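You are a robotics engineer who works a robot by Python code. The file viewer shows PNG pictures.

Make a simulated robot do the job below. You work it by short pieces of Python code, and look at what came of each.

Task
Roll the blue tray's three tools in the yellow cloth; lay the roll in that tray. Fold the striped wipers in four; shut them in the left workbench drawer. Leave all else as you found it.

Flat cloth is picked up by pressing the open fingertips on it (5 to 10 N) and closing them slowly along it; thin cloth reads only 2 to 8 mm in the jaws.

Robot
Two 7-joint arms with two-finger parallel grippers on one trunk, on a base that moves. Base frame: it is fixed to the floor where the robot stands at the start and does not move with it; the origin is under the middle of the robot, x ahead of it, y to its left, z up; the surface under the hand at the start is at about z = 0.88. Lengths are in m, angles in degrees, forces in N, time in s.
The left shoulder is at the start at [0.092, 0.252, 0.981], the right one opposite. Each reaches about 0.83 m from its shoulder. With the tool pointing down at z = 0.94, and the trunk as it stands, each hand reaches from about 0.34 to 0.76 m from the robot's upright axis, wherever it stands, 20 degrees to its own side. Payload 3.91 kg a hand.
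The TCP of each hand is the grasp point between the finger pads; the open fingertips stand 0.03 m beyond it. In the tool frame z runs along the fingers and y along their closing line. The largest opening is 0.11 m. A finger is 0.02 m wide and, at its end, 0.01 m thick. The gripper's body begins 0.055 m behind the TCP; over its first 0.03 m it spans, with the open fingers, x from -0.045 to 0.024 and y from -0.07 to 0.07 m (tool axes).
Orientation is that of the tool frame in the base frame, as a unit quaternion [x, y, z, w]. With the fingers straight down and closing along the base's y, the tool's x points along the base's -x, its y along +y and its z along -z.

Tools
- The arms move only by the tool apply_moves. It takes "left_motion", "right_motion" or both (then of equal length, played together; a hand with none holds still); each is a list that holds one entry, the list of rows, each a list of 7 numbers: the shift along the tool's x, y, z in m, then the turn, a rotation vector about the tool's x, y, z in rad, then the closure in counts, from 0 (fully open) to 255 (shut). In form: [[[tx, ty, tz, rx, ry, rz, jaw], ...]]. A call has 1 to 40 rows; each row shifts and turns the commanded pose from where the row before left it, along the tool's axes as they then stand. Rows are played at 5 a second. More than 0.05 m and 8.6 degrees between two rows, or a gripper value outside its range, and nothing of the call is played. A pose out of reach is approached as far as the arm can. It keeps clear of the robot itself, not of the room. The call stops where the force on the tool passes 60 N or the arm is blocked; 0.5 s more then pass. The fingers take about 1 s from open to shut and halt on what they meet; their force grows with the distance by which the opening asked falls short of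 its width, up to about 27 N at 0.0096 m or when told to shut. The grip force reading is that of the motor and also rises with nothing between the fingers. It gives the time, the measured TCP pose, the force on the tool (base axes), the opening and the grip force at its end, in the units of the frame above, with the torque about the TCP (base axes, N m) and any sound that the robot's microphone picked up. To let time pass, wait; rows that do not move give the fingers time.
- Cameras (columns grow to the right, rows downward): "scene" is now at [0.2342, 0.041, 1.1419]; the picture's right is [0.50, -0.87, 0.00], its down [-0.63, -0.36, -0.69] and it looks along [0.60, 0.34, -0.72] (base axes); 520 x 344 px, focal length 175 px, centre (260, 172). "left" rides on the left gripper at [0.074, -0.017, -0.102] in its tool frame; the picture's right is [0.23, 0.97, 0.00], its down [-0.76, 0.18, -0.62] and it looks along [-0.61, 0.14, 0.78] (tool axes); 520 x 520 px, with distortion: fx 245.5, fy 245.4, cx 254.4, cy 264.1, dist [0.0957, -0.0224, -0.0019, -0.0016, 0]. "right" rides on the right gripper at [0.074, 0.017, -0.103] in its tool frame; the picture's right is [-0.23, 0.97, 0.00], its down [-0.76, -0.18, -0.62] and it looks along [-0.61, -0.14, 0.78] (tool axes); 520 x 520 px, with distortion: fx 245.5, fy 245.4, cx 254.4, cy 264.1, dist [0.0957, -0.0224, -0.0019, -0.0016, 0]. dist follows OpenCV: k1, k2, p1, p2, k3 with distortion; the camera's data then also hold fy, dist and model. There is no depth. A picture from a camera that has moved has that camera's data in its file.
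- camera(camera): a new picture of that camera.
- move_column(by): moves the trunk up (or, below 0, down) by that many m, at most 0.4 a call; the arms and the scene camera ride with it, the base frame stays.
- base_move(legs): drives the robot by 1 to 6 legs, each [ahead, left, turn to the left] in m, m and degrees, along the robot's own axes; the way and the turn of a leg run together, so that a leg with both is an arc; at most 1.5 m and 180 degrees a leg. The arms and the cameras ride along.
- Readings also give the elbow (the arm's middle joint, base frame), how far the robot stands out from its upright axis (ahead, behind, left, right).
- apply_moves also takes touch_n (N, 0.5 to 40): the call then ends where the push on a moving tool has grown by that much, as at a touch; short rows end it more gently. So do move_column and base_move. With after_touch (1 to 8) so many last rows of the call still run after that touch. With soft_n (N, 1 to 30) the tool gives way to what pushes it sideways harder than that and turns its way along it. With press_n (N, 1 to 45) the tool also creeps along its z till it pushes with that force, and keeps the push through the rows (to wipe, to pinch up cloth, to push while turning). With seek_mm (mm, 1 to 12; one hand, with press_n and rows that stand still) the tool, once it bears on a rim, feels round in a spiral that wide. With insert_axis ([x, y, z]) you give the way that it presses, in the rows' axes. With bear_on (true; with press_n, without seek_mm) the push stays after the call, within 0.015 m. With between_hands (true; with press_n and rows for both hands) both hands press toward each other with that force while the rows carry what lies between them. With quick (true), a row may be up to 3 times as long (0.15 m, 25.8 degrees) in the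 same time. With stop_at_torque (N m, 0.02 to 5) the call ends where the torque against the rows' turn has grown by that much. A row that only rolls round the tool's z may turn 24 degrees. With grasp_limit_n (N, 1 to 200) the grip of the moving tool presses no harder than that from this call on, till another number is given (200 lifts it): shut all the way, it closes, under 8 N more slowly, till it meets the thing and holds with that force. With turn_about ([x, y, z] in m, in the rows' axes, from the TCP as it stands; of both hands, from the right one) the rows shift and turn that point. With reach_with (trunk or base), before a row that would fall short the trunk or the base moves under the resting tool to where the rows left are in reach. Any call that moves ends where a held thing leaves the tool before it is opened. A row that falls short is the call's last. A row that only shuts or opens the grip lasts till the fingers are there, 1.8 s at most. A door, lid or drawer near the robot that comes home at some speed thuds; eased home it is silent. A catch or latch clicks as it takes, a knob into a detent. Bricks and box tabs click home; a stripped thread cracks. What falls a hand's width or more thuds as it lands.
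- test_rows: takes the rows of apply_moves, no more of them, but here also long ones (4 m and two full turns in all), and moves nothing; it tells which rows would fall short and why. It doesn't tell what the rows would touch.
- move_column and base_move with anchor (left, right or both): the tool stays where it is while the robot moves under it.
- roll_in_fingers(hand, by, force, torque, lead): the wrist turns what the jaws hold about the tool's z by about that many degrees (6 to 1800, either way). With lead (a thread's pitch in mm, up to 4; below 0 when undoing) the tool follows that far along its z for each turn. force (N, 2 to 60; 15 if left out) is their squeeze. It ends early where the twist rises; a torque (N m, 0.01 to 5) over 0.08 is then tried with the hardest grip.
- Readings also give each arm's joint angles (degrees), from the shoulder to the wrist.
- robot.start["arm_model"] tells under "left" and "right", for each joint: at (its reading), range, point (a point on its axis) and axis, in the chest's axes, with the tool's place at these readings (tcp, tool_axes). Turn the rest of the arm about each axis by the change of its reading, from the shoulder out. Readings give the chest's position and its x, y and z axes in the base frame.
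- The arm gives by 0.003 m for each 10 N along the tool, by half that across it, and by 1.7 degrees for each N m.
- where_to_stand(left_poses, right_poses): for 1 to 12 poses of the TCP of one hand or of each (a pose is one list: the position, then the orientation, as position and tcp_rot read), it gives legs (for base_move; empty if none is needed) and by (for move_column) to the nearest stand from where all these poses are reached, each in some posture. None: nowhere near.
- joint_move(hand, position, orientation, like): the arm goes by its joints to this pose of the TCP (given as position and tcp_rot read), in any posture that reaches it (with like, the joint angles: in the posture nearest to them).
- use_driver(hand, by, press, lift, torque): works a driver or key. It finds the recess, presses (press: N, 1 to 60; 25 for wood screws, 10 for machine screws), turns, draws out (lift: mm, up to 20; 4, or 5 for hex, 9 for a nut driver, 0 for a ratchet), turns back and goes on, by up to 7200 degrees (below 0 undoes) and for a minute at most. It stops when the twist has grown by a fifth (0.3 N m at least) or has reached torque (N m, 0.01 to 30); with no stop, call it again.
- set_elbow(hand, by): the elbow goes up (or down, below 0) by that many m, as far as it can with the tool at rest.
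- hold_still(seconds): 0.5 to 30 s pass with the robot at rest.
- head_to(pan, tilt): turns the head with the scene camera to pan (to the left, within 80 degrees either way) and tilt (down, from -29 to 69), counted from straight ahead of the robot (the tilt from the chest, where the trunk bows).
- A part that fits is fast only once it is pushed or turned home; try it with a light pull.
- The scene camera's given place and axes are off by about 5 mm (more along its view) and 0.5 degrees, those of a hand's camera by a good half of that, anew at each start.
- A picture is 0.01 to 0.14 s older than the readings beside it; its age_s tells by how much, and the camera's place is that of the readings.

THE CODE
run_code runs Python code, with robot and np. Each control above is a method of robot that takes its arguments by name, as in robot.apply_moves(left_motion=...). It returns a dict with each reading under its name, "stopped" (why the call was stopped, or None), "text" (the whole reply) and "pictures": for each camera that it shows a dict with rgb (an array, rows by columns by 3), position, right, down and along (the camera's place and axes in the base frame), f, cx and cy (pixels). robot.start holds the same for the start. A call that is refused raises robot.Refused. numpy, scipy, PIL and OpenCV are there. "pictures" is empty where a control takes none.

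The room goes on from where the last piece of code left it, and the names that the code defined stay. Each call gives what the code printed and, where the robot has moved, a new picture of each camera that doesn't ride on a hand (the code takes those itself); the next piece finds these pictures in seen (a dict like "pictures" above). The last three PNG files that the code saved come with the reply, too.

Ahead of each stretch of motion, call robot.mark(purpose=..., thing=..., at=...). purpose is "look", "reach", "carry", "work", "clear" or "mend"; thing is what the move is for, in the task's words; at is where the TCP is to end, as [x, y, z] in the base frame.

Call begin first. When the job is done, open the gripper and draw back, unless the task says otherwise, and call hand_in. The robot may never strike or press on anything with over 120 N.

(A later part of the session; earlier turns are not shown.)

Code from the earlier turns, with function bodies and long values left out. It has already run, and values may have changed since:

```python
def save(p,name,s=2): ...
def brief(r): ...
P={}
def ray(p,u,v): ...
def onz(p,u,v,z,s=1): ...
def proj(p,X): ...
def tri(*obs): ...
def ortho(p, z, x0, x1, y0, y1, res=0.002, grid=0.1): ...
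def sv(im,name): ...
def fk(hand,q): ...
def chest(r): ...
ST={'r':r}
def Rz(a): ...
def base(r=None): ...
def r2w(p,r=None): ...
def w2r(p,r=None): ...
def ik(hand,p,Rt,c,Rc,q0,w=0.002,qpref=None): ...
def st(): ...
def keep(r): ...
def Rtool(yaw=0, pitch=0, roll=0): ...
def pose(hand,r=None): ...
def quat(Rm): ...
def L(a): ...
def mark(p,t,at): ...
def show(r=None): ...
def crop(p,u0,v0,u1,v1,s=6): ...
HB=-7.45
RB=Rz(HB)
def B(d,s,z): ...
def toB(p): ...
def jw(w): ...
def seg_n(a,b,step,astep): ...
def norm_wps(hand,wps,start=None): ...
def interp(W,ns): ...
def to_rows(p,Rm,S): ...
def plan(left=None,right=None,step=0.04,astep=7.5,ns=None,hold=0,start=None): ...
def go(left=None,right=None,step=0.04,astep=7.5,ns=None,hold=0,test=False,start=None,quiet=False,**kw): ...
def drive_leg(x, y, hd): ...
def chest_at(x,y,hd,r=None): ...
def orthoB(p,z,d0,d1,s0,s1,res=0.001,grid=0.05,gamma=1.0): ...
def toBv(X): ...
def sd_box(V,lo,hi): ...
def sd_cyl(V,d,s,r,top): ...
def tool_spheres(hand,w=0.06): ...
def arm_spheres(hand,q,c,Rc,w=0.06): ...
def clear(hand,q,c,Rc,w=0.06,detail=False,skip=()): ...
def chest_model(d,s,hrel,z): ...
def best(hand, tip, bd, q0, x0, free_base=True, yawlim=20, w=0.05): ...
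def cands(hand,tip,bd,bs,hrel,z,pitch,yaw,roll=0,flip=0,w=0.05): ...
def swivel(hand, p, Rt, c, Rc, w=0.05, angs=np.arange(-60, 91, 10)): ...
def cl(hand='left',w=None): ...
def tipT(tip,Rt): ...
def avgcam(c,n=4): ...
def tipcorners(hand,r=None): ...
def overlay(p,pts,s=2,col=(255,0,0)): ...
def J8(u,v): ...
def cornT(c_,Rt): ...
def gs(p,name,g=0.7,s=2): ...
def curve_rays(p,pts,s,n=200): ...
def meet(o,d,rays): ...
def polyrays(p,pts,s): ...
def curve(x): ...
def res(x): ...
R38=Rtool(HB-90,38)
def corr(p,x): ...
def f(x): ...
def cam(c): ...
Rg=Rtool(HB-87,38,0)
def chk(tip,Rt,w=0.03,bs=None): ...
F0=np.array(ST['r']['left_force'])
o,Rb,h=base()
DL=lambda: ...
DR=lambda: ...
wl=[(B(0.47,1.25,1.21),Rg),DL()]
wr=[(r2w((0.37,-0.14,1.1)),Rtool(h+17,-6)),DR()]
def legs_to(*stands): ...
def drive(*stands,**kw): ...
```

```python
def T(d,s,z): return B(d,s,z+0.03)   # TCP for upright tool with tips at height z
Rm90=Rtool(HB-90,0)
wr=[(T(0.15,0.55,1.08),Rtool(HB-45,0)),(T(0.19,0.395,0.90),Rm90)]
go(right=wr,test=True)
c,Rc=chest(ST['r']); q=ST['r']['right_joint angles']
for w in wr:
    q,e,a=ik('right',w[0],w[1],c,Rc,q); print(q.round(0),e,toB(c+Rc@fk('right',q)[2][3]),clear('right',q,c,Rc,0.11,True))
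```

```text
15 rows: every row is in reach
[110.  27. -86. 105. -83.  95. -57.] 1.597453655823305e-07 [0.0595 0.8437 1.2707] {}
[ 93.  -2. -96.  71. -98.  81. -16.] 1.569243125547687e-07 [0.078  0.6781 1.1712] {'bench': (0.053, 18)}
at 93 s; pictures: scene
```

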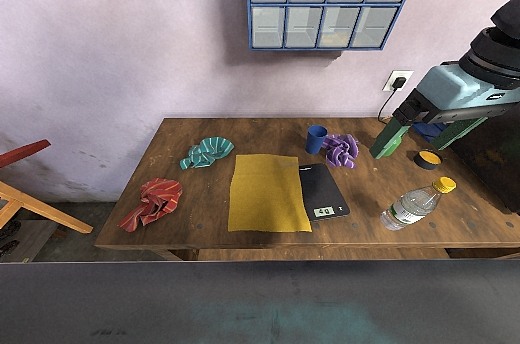

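```python
mark('reach','yellow cloth',T(0.19,0.395,0.882))
go(right=wr); cl('right')
go(right=[(T(0.19,0.395,0.87),Rm90)],step=0.004,touch_n=3); cl('right')
P['B']=cam('right'); save(P['B'],'right.png')
```

```text
t 96.8 stop: None | base [0.0449, 0.3039, -7.9] chest [0.0487, 0.3026, 1.2402] head [-0.1, 52.0]
  left [0.3815, 0.6915, 1.2204] [0.276, 0.926, -0.072, 0.249] F [0.0, 0.1, -0.1] w 0.015 g 27.3 q [61.4, 130.8, -36.0, 132.3, 128.9, -56.7, -14.5] elb [0.0051, 0.829, 1.3901]
  right [0.5096, 0.3124, 0.9296] [0.753, 0.658, -0.001, -0.001] F [0.0, -0.6, -0.3] w 0.11 g 0.1 q [93.7, -2.2, -97.6, 70.9, -96.7, 80.1, -15.9] elb [0.3621, 0.0469, 1.176]
  >> right joints allow a turn about the tool's z of: [190.0, -150.0]
  TCP [0.1905 0.3952 0.9296] elb [0.0786 0.6776 1.176 ] base [-0.2692  0.4639  0.    ] -0.5 {'bench': (0.052, 18)}
t 98.7 stop: stopped in row 7 (right hand): the force on the tool changed by as much as was asked; the commanded pose now lies on the row's line, as far along as the tool got | base [0.0449, 0.3039, -7.9] chest [0.0485, 0.3024, 1.2401] head [-0.1, 52.0]
  left [0.3813, 0.6912, 1.2202] [0.276, 0.926, -0.072, 0.249] F [-0.2, 0.3, -0.4] w 0.015 g 26.2 q [61.4, 130.8, -36.0, 132.3, 128.9, -56.7, -14.5] elb [0.0051, 0.829, 1.3901]
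  right [0.5094, 0.3126, 0.9102] [0.752, 0.659, 0.0, 0.003] F [0.1, 0.1, 0.9] w 0.11 g 0.1 q [92.1, -2.8, -98.9, 69.5, -98.2, 78.5, -16.4] elb [0.3599, 0.0511, 1.1659]
  >> right joints allow a turn about the tool's z of: [190.0, -150.0]
  >> stopped in row 7 (right hand): the force on the tool changed by as much as was asked; the commanded pose now lies on the row's line, as far along as the tool got
  !! right off by [ 0.0002 -0.0001  0.0102]
  TCP [0.1902 0.3951 0.9102] elb [0.0759 0.6737 1.1659] base [-0.2692  0.4639  0.    ] -0.5 {'bench': (0.033, 16)}
at 99 s; pictures: scene, right.png
```

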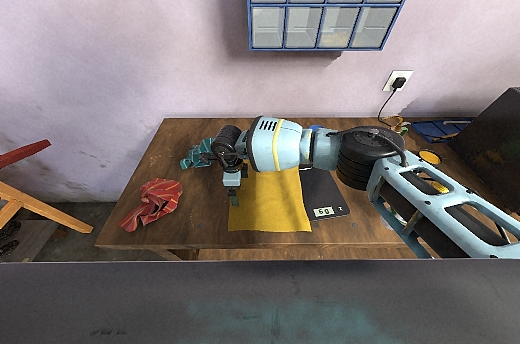

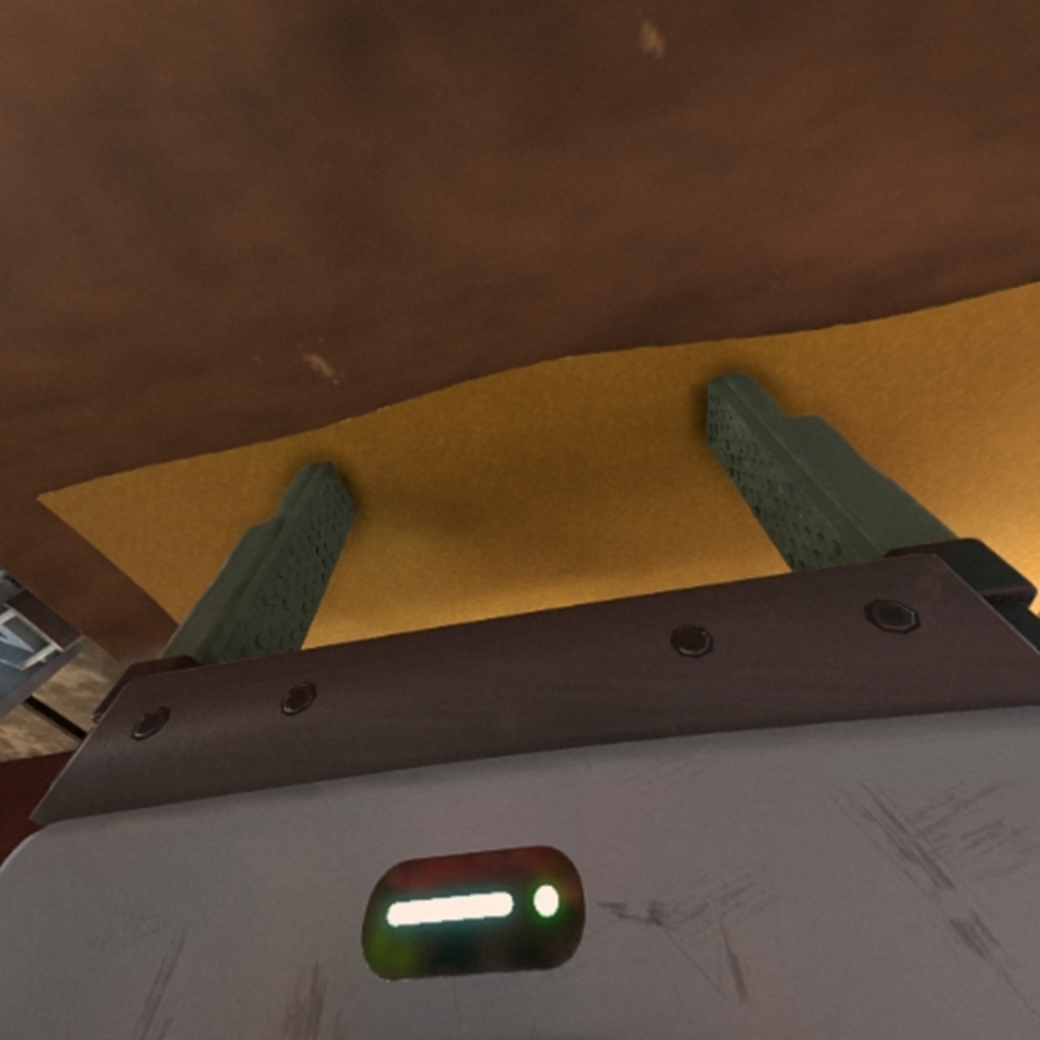

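```python
p,Rt=pose('right')
mark('work','yellow cloth',p+RB@np.array([-0.01,0.072,0]))
go(right=[(None,None),(p+RB@np.array([-0.01,0.072,0]),None)],step=0.008,ns=[3,None],press_n=5); cl('right')
P['C']=cam('right'); save(P['C'],'right.png')
```

```text
t 101.8 stop: None | base [0.0449, 0.3039, -7.9] chest [0.0483, 0.3022, 1.24] head [-0.1, 52.0]
  left [0.3811, 0.6913, 1.2203] [0.276, 0.926, -0.071, 0.249] F [-0.1, 0.3, -0.4] w 0.015 g 26.8 q [61.4, 130.8, -36.0, 132.3, 128.9, -56.7, -14.5] elb [0.0051, 0.829, 1.3901]
  right [0.5091, 0.3832, 0.9101] [0.752, 0.659, 0.001, 0.004] F [-0.4, -1.2, 5.2] w 0.11 g 0.0 q [90.7, -15.9, -98.5, 54.6, -97.7, 79.1, -18.2] elb [0.3501, 0.1271, 1.163]
  >> right joints allow a turn about the tool's z of: [190.0, -150.0]
  TCP [0.1808 0.3251 0.9101] elb [0.0563 0.5997 1.163 ] base [-0.2692  0.4639  0.    ] -0.5 {'bench': (0.033, 16)}
at 102 s; pictures: scene, right.png
```

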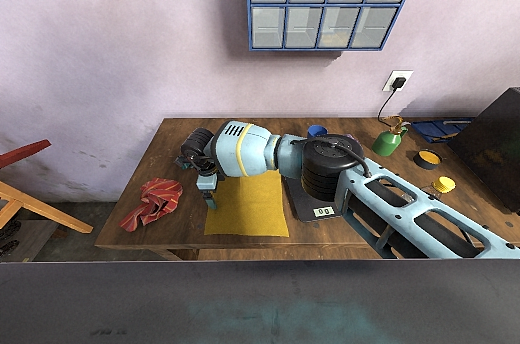

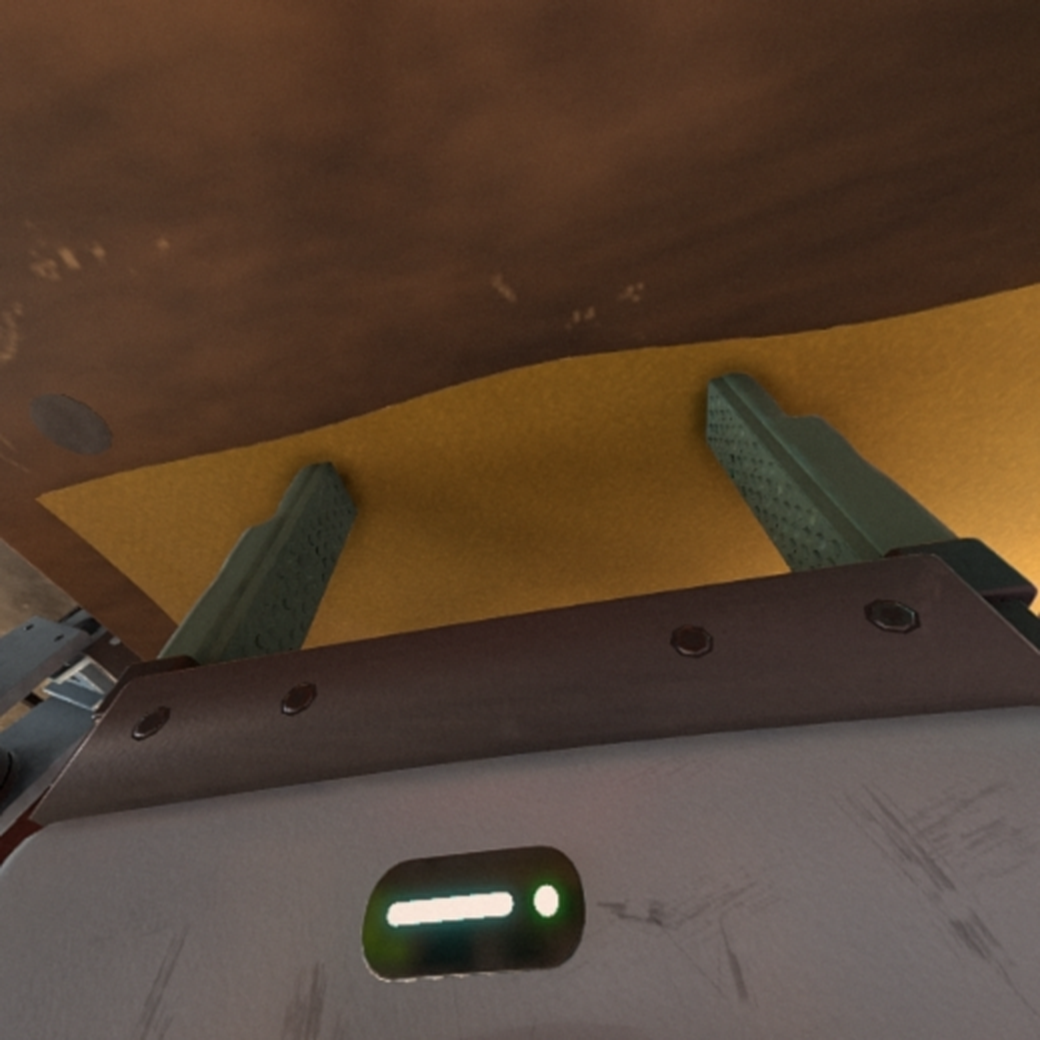

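```python
Rp=Rtool(HB-90,38)
mark('clear','yellow cloth',DR()[0])
go(right=[(T(0.18,0.335,0.93),Rm90),(T(0.15,0.55,1.1),Rtool(HB-45,0)),DR()],quiet=True); cl('right')
P['D']=avgcam('scene')
sv(orthoB(P['D'],0.881,-0.02,0.42,0.2,0.68,0.0005),'top.png')
wl=[(cornT(B(0.10,0.28,1.07),Rtool(HB-65,35)),Rtool(HB-65,35)),(cornT(B(0.122,0.413,0.92),Rp),Rp)]
go(left=wl,test=True)
c,Rc=chest(ST['r']); q=ST['r']['left_joint angles']
for w in wl:
    q,e,a=ik('left',w[0],w[1],c,Rc,q); print(q.round(0),e,toB(c+Rc@fk('left',q)[2][3]),clear('left',q,c,Rc,0.02,True))
```

```text
TCP [0.0702 0.7273 1.2182] elb [-0.0662  0.9909  1.295 ] base [-0.2692  0.464   0.    ] -0.5 {}
13 rows: every row is in reach
[-12. 136.  15. 136. 130. -17. -26.] 3.664421500230972e-07 [-0.111  -0.0123  1.4429] {}
[-63. 144.  48. 116. 107. -18. -30.] 0.008845927515257316 [0.0374 0.0382 1.2816] {}
at 106 s; pictures: scene, top.png
```

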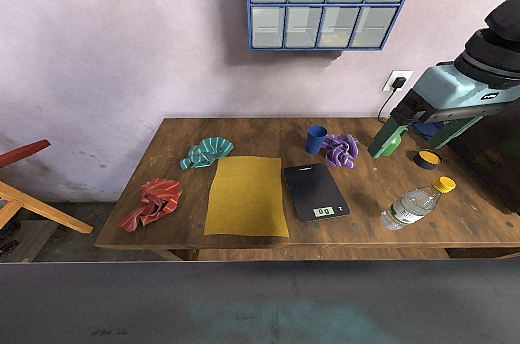

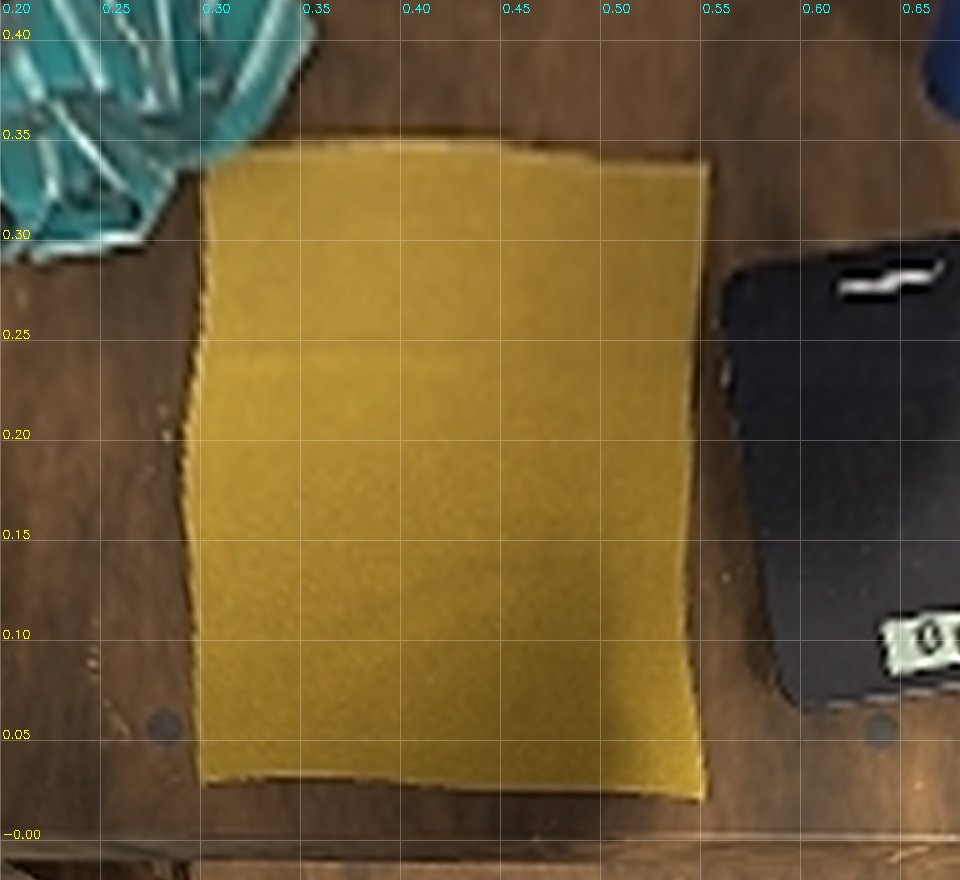

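```python
mark('carry','red tool',cornT(B(0.122,0.411,0.881),Rp))
wl=[(cornT(B(0.10,0.28,1.07),Rtool(HB-65,35)),Rtool(HB-65,35)),(cornT(B(0.122,0.411,0.905),Rp),Rp)]
go(left=wl); cl()
P['E']=cam('left'); save(P['E'],'left.png')
```

```text
t 108.8 stop: None | base [0.0449, 0.3038, -7.9] chest [0.049, 0.3024, 1.24] head [-0.1, 52.0]
  left [0.4413, 0.316, 0.9346] [0.71, 0.624, -0.244, 0.216] F [-0.4, 0.4, -0.5] w 0.015 g 26.9 q [-65.9, 146.1, 48.0, 113.5, 106.5, -17.3, -30.8] elb [0.411, 0.6752, 1.269]
  right [0.3479, -0.0005, 1.2186] [-0.02, 0.999, 0.0, 0.042] F [-0.3, 0.0, -0.1] w 0.11 g 0.1 q [118.9, 59.3, -73.4, 125.2, -69.6, 106.7, -120.4] elb [0.1789, -0.2452, 1.2952]
  >> left joints allow a turn about the tool's z of: [140.0, -200.0]
  TCP [0.1223 0.4005 0.9346] elb [0.0456 0.0483 1.269 ] base [-0.2692  0.464   0.    ] -0.5 {'bench': (0.054, 16)}
at 109 s; pictures: scene, left.png
```

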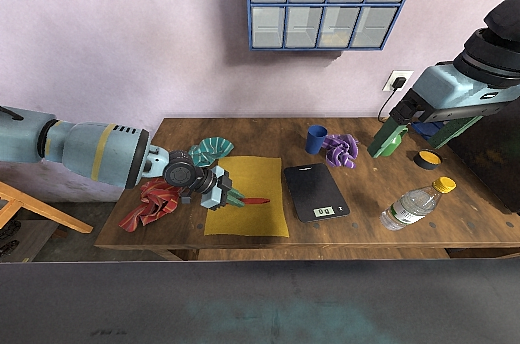

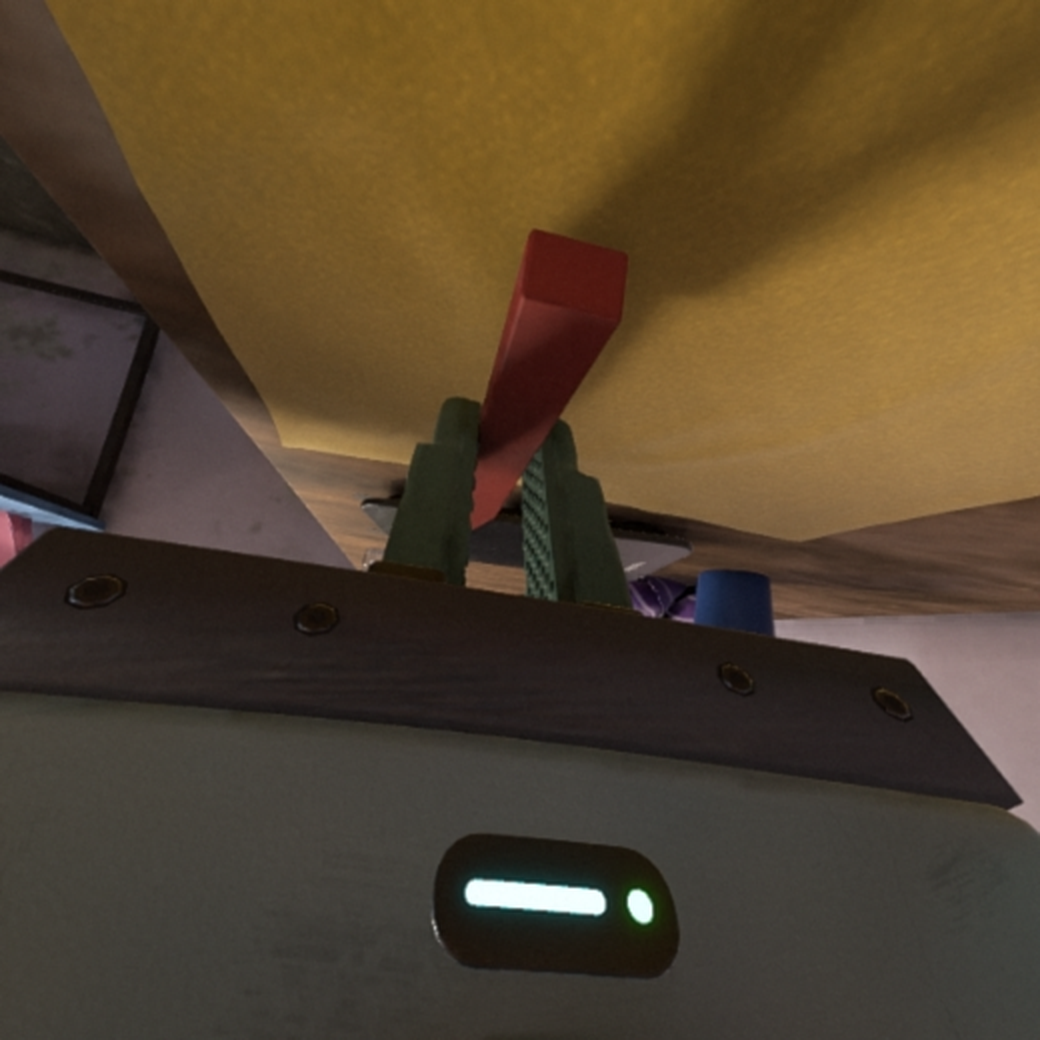

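```python
go(left=[(cornT(B(0.122,0.411,0.878),Rp),Rp)],step=0.005,touch_n=2); cl()
p,Rt=pose('left'); print(toB(p+0.03*Rt[:,2]+0.01*Rt[:,0]))
mark('clear','red tool',DL()[0])
go(left=[(p+[0,0,0.002],Rp),(None,None,jw(0.026)),(p+[0,0,0.05],Rp)],ns=[1,3,3],quiet=True)
P['F']=cam('left')
go(left=[(cornT(B(0.10,0.28,1.07),Rtool(HB-65,35)),Rtool(HB-65,35)),DL()]); cl()
P['G']=avgcam('scene'); sv(np.hstack([orthoB(P['G'],0.89,-0.02,0.42,0.2,0.68,0.0006),orthoB(P['F'],0.89,-0.02,0.42,0.2,0.68,0.0006)]),'top.png')
```

```text
t 109.6 stop: None | base [0.0449, 0.3039, -7.9] chest [0.049, 0.3023, 1.2399] head [-0.1, 52.0]
  left [0.4407, 0.3176, 0.9254] [0.71, 0.624, -0.245, 0.215] F [-0.3, 0.5, -0.6] w 0.015 g 26.5 q [-66.9, 146.3, 47.5, 112.9, 105.9, -16.6, -31.0] elb [0.412, 0.6741, 1.264]
  right [0.3479, -0.0006, 1.2181] [-0.02, 0.999, 0.001, 0.042] F [-0.2, -0.1, -0.1] w 0.11 g 0.1 q [118.9, 59.4, -73.4, 125.2, -69.6, 106.7, -120.4] elb [0.1789, -0.2452, 1.2952]
  >> left hand out of reach, approached as far as the arm can: row 3 (row 3: joint 1, 2 at its end (1 is at the shoulder); short by 0.005 m and 0.0 degrees)
  >> left joints allow a turn about the tool's z of: [140.0, -200.0]
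  !! left off by [-0.0004  0.0014  0.0176]
  TCP [0.1215 0.399  0.9254] elb [0.0468 0.0493 1.264 ] base [-0.2692  0.4639  0.    ] -0.5 {'bench': (0.045, 16)}
[0.1215 0.4096 0.8956]
t 115.3 stop: None | base [0.0449, 0.3038, -7.9] chest [0.0488, 0.3021, 1.2404] head [-0.1, 52.0]
  left [0.3842, 0.6903, 1.2207] [0.276, 0.926, -0.075, 0.245] F [-0.4, 0.2, 0.1] w 0.026 g 0.1 q [2.9, 71.5, 59.0, 131.6, 103.4, -108.1, 9.9] elb [0.148, 0.8698, 1.1532]
  right [0.3484, -0.0011, 1.2176] [-0.02, 0.999, 0.001, 0.041] F [0.0, -0.1, -0.1] w 0.11 g 0.0 q [118.7, 59.4, -73.5, 125.2, -69.7, 106.6, -120.5] elb [0.1788, -0.245, 1.2952]
  >> left joints allow a turn about the tool's z of: [180.0, -160.0]
  TCP [0.0171 0.0368 1.2207] elb [-0.2404 -0.1106  1.1532] base [-0.2692  0.464   0.    ] -0.5 {}
at 115 s; pictures: scene, top.png
```

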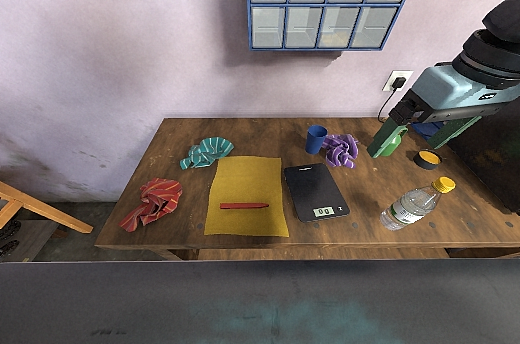

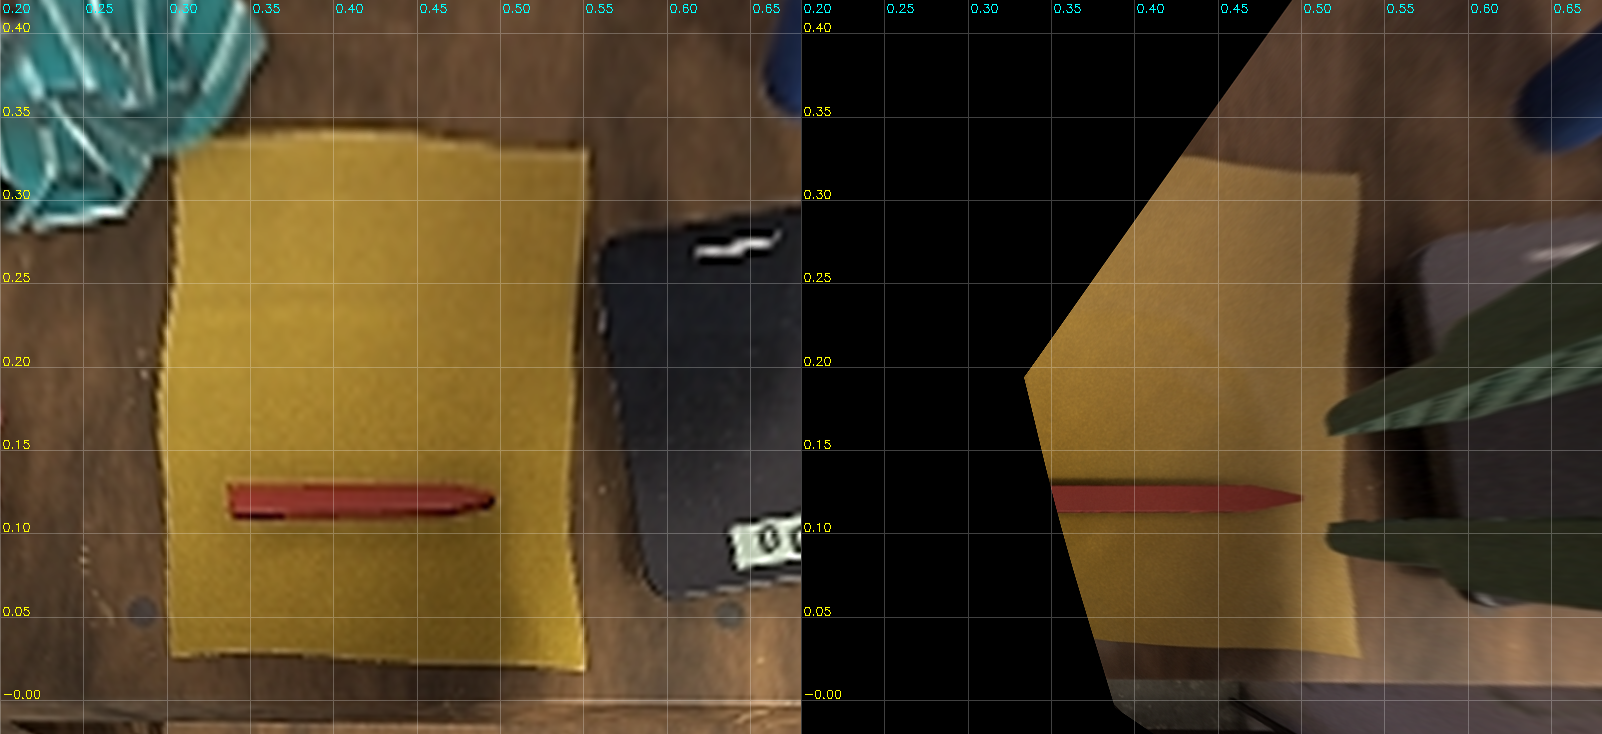

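```python
mark('reach','white tool',B(0.53,1.37,0.915))
keep(robot.set_elbow(hand='left',by=0.12)); show(); cl()
drive((-0.32,0.77,-45),(-0.268,1.05,-86)); cl()
```

```text
t 117.6 stop: None | base [0.0449, 0.3039, -7.9] chest [0.0488, 0.3022, 1.2396] head [-0.1, 52.0]
  left [0.3849, 0.691, 1.2207] [0.277, 0.926, -0.076, 0.245] F [-0.4, 0.4, -0.1] w 0.026 g 0.1 q [-62.5, 73.4, 111.8, 131.3, 110.0, -88.9, 3.8] elb [0.0799, 0.8817, 1.229]
  right [0.3478, -0.0008, 1.2181] [-0.02, 0.999, 0.001, 0.042] F [-0.1, 0.5, 0.0] w 0.11 g 0.2 q [119.0, 59.4, -73.3, 125.2, -69.5, 106.8, -120.4] elb [0.1788, -0.245, 1.2952]
  >> left hand out of reach, approached as far as the arm can: row 1
  TCP [0.0177 0.036  1.2207] elb [-0.3094 -0.1135  1.229 ] base [-0.2692  0.4639  0.    ] -0.5 {}
t 123.2 stop: None | base [-0.0306, -0.2678, -93.9] chest [-0.0291, -0.275, 1.2395] head [-0.1, 52.0]
  left [0.3836, -0.5809, 1.2208] [0.833, 0.49, -0.222, 0.128] F [0.5, 0.1, 0.2] w 0.026 g 0.0 q [-62.2, 73.4, 111.6, 131.3, 110.1, -89.0, 3.8] elb [0.5521, -0.2629, 1.229]
  right [-0.3091, -0.5956, 1.2176] [0.665, 0.746, -0.027, 0.031] F [0.2, 0.3, 0.1] w 0.11 g 0.0 q [119.0, 59.4, -73.3, 125.2, -69.6, 106.8, -120.4] elb [-0.5651, -0.4449, 1.2949]
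  base [-0.27    1.0406  0.    ] -86.5
  TCP [0.1813 1.2973 1.2208] elb [0.3072 0.9602 1.229 ] base [-0.27    1.0406  0.    ] -86.5 {}
at 123 s; pictures: scene
```

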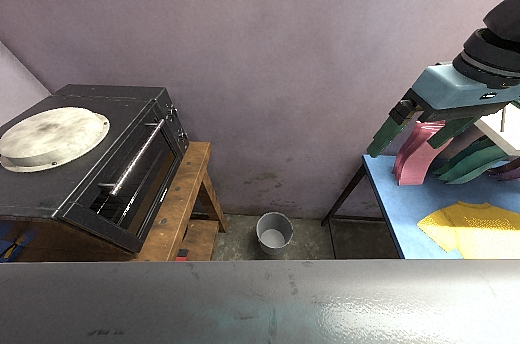

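```python
def simj(hand,q1,n=20,w=0.03,verbose=True):
    r=ST['r']; c,Rc=chest(r); q0=np.array(r[hand+'_joint angles']); m=(9,None)
    for t in np.linspace(0,1,n+1):
        q=q0+(np.array(q1)-q0)*t; d=clear(hand,q,c,Rc,w).min()
        if d<m[0]: m=(d,t,clear(hand,q,c,Rc,w,True))
        if verbose and int(round(t*n))%4==0: p,_,pts=fk(hand,q); print('   ',round(t,2),toB(c+Rc@p),toB(c+Rc@pts[3]))
    print('  min clearance',m)
c,Rc=chest(ST['r'])
pj=B(0.40,1.26,1.23); Rj=Rtool(HB-92,36)
q,e,a=ik('left',pj,Rj,c,Rc,[70,120,-65,100,130,-55,-40]); print(q.round(0),e,a); simj('left',q)
Rw=Rtool(HB-86,40,0)
for roll in (0,-6,6):
    Rw=Rtool(HB-86,40,roll); print(roll,RB.T@Rw[:,2]); chk(B(0.536,1.385,0.891),Rw)
```

```text
[ 68. 130. -55. 101. 131. -60. -32.] 4.089459130321663e-08 1.6485582572484566e-05
    0.0 [0.1814 1.2976 1.2207] [0.3069 0.9604 1.2288]
    0.2 [0.1302 1.3546 1.207 ] [0.3187 1.0316 1.2294]
    0.4 [0.1089 1.3919 1.2044] [0.3159 1.071  1.2778]
    0.6 [0.1545 1.4063 1.2119] [0.3019 1.0549 1.3412]
    0.8 [0.2674 1.3727 1.2337] [0.2786 0.9844 1.3803]
    1.0 [0.4    1.2601 1.23  ] [0.2454 0.8844 1.3626]
  min clearance (np.float64(0.03214354808164434), np.float64(0.35000000000000003), {'plate': (0.032, 18)})
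0 [ 0.0448 -0.6412 -0.766 ]
[(10, 0.015, ('wall', 4)), (20, 0.015, ('wall', 4)), (30, 0.015, ('wall', 4)), (40, 0.015, ('wall', 4)), (50, 0.015, ('wall', 4))]
-6 [-0.0597 -0.645  -0.7618]
[(10, 0.003, ('wall', 5)), (20, 0.003, ('wall', 5)), (30, 0.003, ('wall', 5)), (40, 0.003, ('wall', 5)), (50, 0.003, ('wall', 5))]
6 [ 0.1489 -0.6304 -0.7618]
[(10, 0.021, ('tray', 14)), (20, 0.021, ('tray', 14)), (30, 0.021, ('tray', 14)), (40, 0.021, ('oven', 19)), (50, 0.017, ('oven', 19))]
at 123 s; pictures: none, as the robot has not moved
```

```python
keep(robot.joint_move(hand='left',position=L(pj),orientation=quat(Rj),like=L(q))); show(); cl()
Rw=Rtool(HB-86,40,4)
go(left=[(B(0.49,1.27,1.16),R38),(cornT(B(0.52,1.33,0.99),Rw),Rw,jw(0.024))],step=0.03); cl()
P['H']=avgcam('left'); gs(P['H'],'left.png')
sv(orthoB(P['H'],0.898,0.40,0.6,1.27,1.52,0.0003,gamma=0.55,grid=0.02),'top.png')
```

```text
t 129.2 stop: None | base [-0.0307, -0.268, -93.9] chest [-0.029, -0.2746, 1.2391] head [-0.1, 52.0]
  left [0.6058, -0.5721, 1.2295] [0.725, 0.614, -0.237, 0.201] F [0.2, 0.4, 0.1] w 0.026 g 0.0 q [70.1, 129.2, -55.2, 100.7, 129.4, -61.4, -31.4] elb [0.5041, -0.1791, 1.3549]
  right [-0.3091, -0.5948, 1.2181] [0.665, 0.745, -0.028, 0.031] F [-0.3, 0.1, -0.1] w 0.11 g 0.0 q [118.7, 59.3, -72.7, 125.2, -69.6, 107.1, -120.2] elb [-0.565, -0.445, 1.2937]
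  TCP [0.4005 1.2598 1.2295] elb [0.2487 0.8833 1.3549] base [-0.27    1.0408  0.    ] -86.5 {}
t 131.7 stop: None | base [-0.0307, -0.2679, -93.9] chest [-0.0292, -0.2747, 1.2393] head [-0.1, 52.0]
  left [0.7135, -0.6445, 1.0198] [0.676, 0.653, -0.225, 0.259] F [0.1, 0.2, 0.3] w 0.023 g 0.0 q [75.0, 106.3, -85.6, 78.3, 129.9, -34.6, -46.0] elb [0.5519, -0.276, 1.2681]
  right [-0.3092, -0.5947, 1.218] [0.665, 0.745, -0.028, 0.031] F [-0.3, 0.4, 0.3] w 0.11 g 0.0 q [118.6, 59.3, -72.7, 125.2, -69.6, 107.1, -120.2] elb [-0.565, -0.445, 1.2937]
  >> left joints allow a turn about the tool's z of: [130.0, -240.0]
  TCP [0.5167 1.3176 1.0198] elb [0.3087 0.9732 1.2681] base [-0.27    1.0407  0.    ] -86.5 {'oven': (0.039, 7), 'wall': (0.038, 4)}
at 132 s; pictures: scene, left.png, top.png
```

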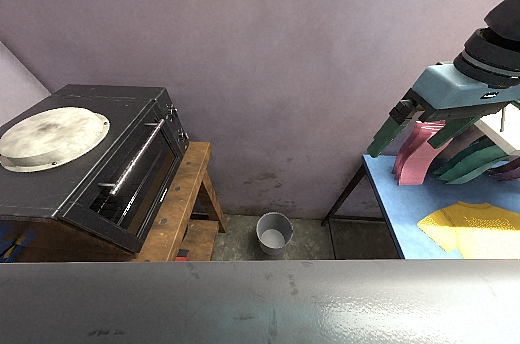

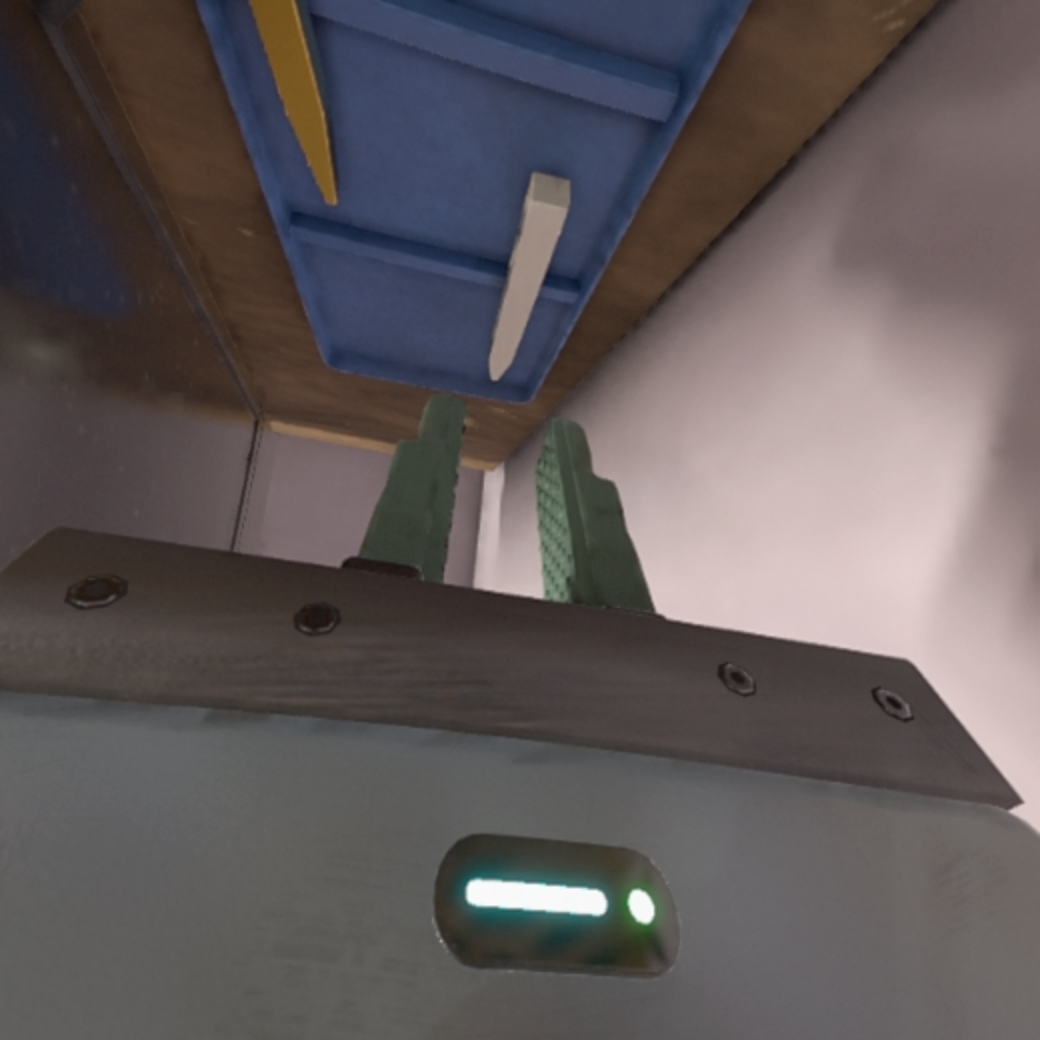

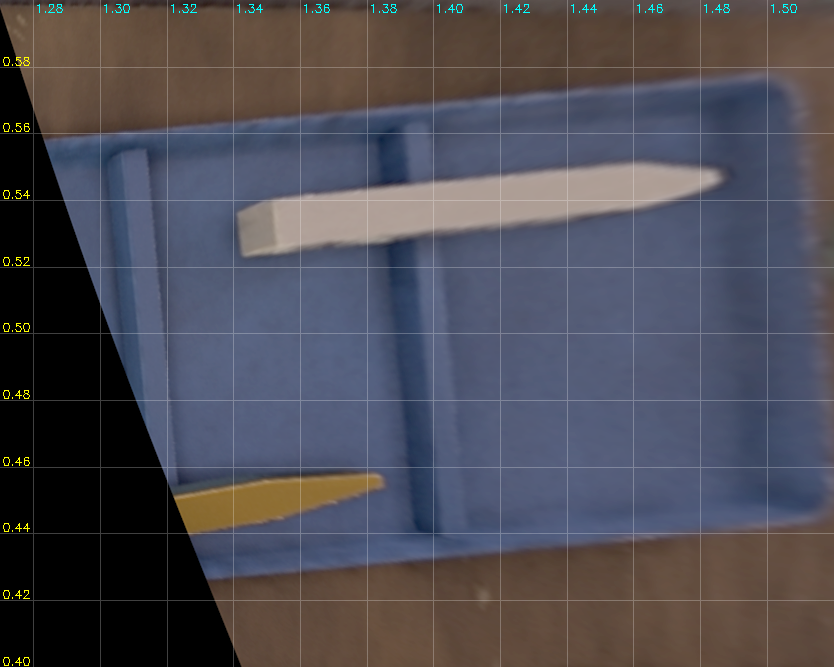

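```python
go(left=[(cornT(B(0.533,1.363,0.915),Rw),Rw)],step=0.02,quiet=True); cl()
go(left=[(cornT(B(0.533,1.368,0.8865),Rw),Rw)],step=0.007,touch_n=4); cl()
P['I']=cam('left'); gs(P['I'],'left.png')
```

```text
TCP [0.5294 1.3524 0.9444] elb [0.3184 1.0313 1.2288] base [-0.27    1.0408  0.    ] -86.5 {'oven': (0.045, 19), 'wall': (0.025, 4), 'tray': (0.048, 16)}
t 134.6 stop: None | base [-0.0307, -0.2679, -93.9] chest [-0.029, -0.275, 1.2393] head [-0.1, 52.0]
  left [0.7214, -0.685, 0.9153] [0.675, 0.653, -0.228, 0.256] F [0.1, 0.2, 0.2] w 0.023 g 0.0 q [74.7, 90.5, -99.3, 61.0, 153.8, -27.9, -67.1] elb [0.5521, -0.3531, 1.217]
  right [-0.3091, -0.595, 1.2179] [0.665, 0.745, -0.028, 0.031] F [-0.2, 0.4, -0.1] w 0.11 g 0.2 q [118.6, 59.3, -72.7, 125.2, -69.6, 107.1, -120.2] elb [-0.565, -0.445, 1.2937]
  >> left joints allow a turn about the tool's z of: [100.0, -240.0]
  TCP [0.5298 1.3568 0.9153] elb [0.3189 1.0496 1.217 ] base [-0.27    1.0407  0.    ] -86.5 {'oven': (0.039, 19), 'wall': (0.024, 4), 'bench': (0.034, 16), 'tray': (0.019, 16)}
at 135 s; pictures: scene, left.png
```

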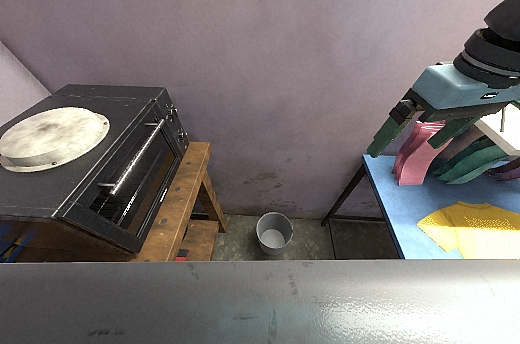

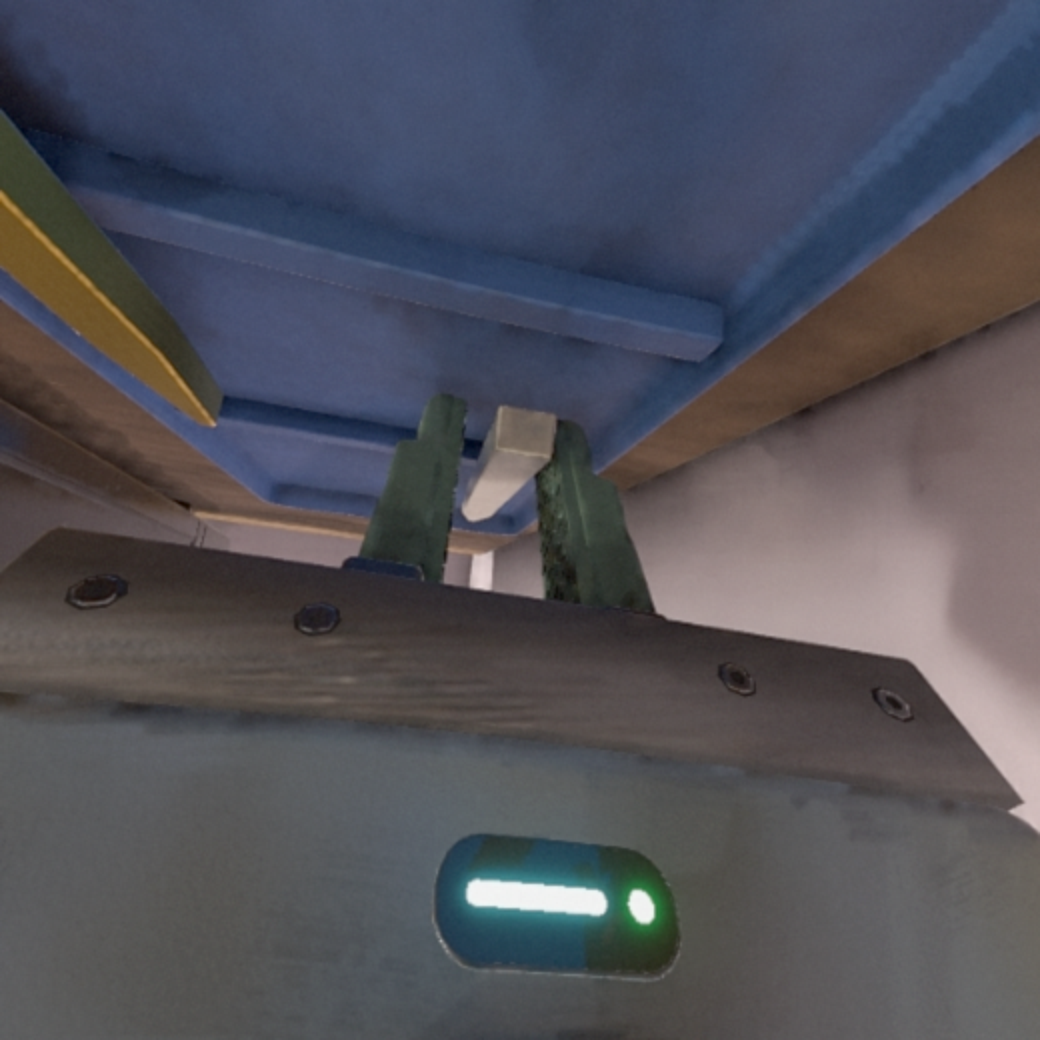

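```python
go(left=[(None,None,255)],hold=2,quiet=True); print(ST['r']['left_gripper_width'],ST['r']['left_grasp_force'])
Rq=Rtool(HB-90,38)
mark('carry','white tool',cornT(B(0.152,0.37,0.881),Rq))
if ST['r']['left_gripper_width']>0.008:
    go(left=[(cornT(B(0.53,1.36,0.93),Rw),Rw),(cornT(B(0.50,1.29,1.05),Rq),Rq),(B(0.48,1.26,1.2),Rq),(B(0.40,1.26,1.23),Rq)],step=0.03); cl()
P['J']=cam('left'); gs(P['J'],'left.png')
```

```text
0.0133 27.5
t 139.2 stop: None | base [-0.0306, -0.268, -93.9] chest [-0.0286, -0.2749, 1.2392] head [-0.1, 52.0]
  left [0.6047, -0.5728, 1.229] [0.71, 0.625, -0.244, 0.214] F [0.3, 0.2, 0.0] w 0.0133 g 27.0 q [72.6, 129.5, -56.5, 102.4, 127.6, -59.7, -28.2] elb [0.5039, -0.172, 1.3481]
  right [-0.3086, -0.5952, 1.2179] [0.665, 0.746, -0.028, 0.03] F [0.0, -0.1, -0.2] w 0.11 g 0.0 q [118.6, 59.3, -72.7, 125.2, -69.6, 107.1, -120.2] elb [-0.5649, -0.446, 1.2942]
  >> left joints allow a turn about the tool's z of: [150.0, -220.0]
  TCP [0.3995 1.2606 1.229 ] elb [0.2476 0.8763 1.3481] base [-0.2699  1.0408  0.    ] -86.5 {}
at 139 s; pictures: scene, left.png
```

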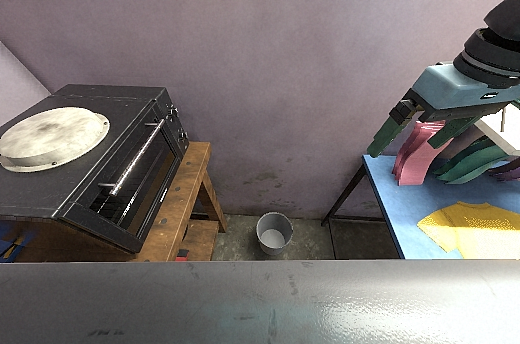

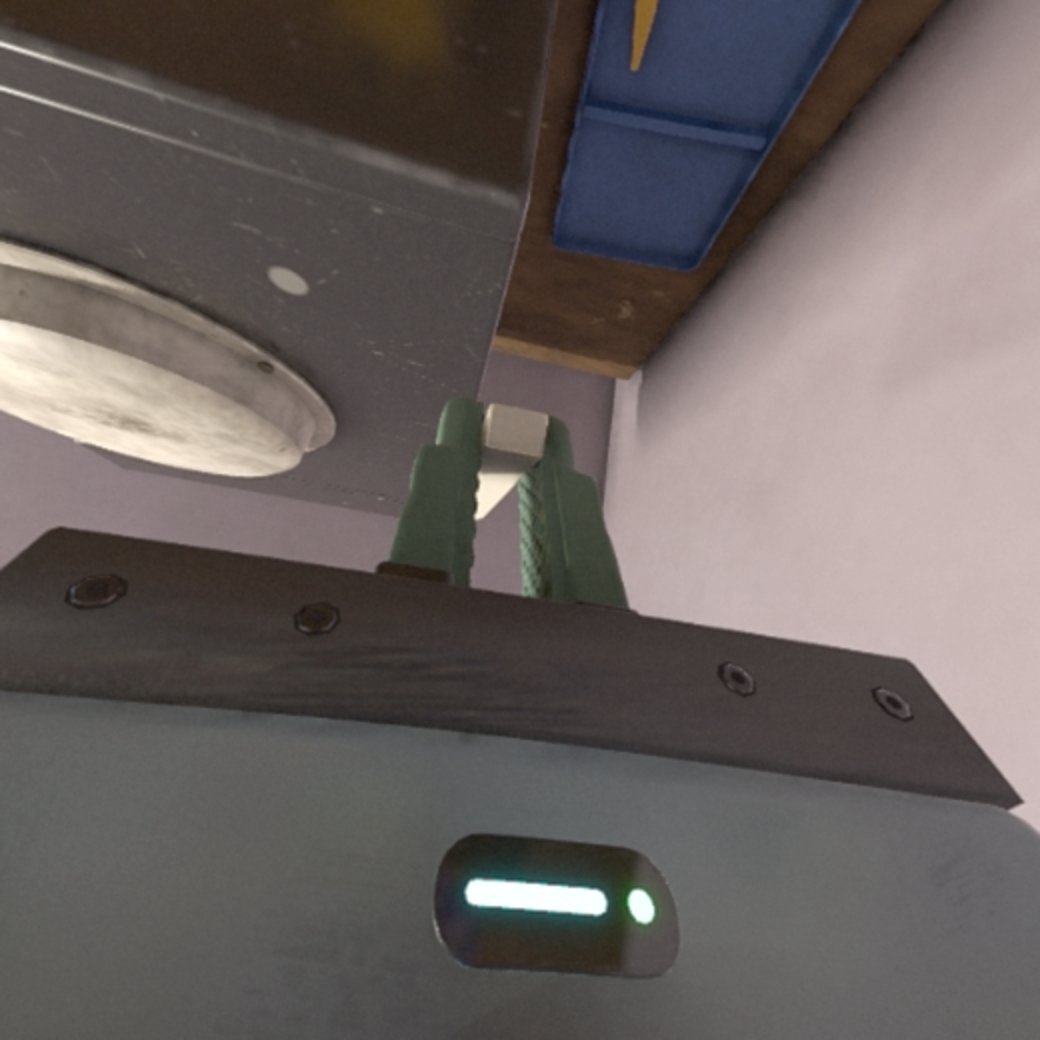

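```python
drive((-0.53,0.10,-86)); cl()
Rq=Rtool(HB-90,41)
wl=[(cornT(B(0.153,0.37,0.91),Rq),Rq)]
go(left=wl); cl()
P['K']=cam('left'); gs(P['K'],'left.png')
sv(orthoB(P['K'],0.893,0.0,0.3,0.28,0.6,0.0004,gamma=0.7,grid=0.02),'top.png')
```

```text
t 144.9 stop: None | base [-0.1609, 0.696, -94.0] chest [-0.1627, 0.6861, 1.2393] head [-0.1, 52.0]
  left [0.4699, 0.3866, 1.2297] [0.711, 0.624, -0.244, 0.214] F [-0.1, 0.1, -0.2] w 0.0133 g 27.3 q [72.6, 129.5, -56.3, 102.4, 127.6, -59.8, -28.2] elb [0.37, 0.787, 1.348]
  right [-0.4437, 0.3665, 1.2179] [0.666, 0.745, -0.028, 0.031] F [-0.3, 0.3, 0.0] w 0.11 g 0.0 q [118.6, 59.3, -72.7, 125.2, -69.6, 107.1, -120.2] elb [-0.699, 0.5171, 1.2938]
  base [-0.5241  0.1018  0.    ] -86.5
  TCP [0.1415 0.3268 1.2297] elb [-0.0095 -0.0573  1.348 ] base [-0.5241  0.1018  0.    ] -86.5 {}
t 146.9 stop: None | base [-0.1609, 0.696, -94.0] chest [-0.1625, 0.6863, 1.2393] head [-0.1, 52.0]
  left [0.4777, 0.3549, 0.9391] [0.705, 0.618, -0.262, 0.227] F [0.0, 0.4, 0.0] w 0.0133 g 26.9 q [87.9, 111.6, -108.3, 97.7, 128.0, -21.5, -48.9] elb [0.413, 0.7228, 1.252]
  right [-0.4435, 0.3668, 1.2182] [0.666, 0.745, -0.028, 0.031] F [-0.4, 0.3, 0.3] w 0.11 g 0.1 q [118.6, 59.3, -72.7, 125.2, -69.5, 107.1, -120.2] elb [-0.699, 0.5171, 1.2938]
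  >> left joints allow a turn about the tool's z of: [140.0, -250.0]
  TCP [0.1533 0.3572 0.9391] elb [0.0415 0.0008 1.252 ] base [-0.5241  0.1018  0.    ] -86.5 {'bench': (0.058, 18)}
at 147 s; pictures: scene, left.png, top.png
```

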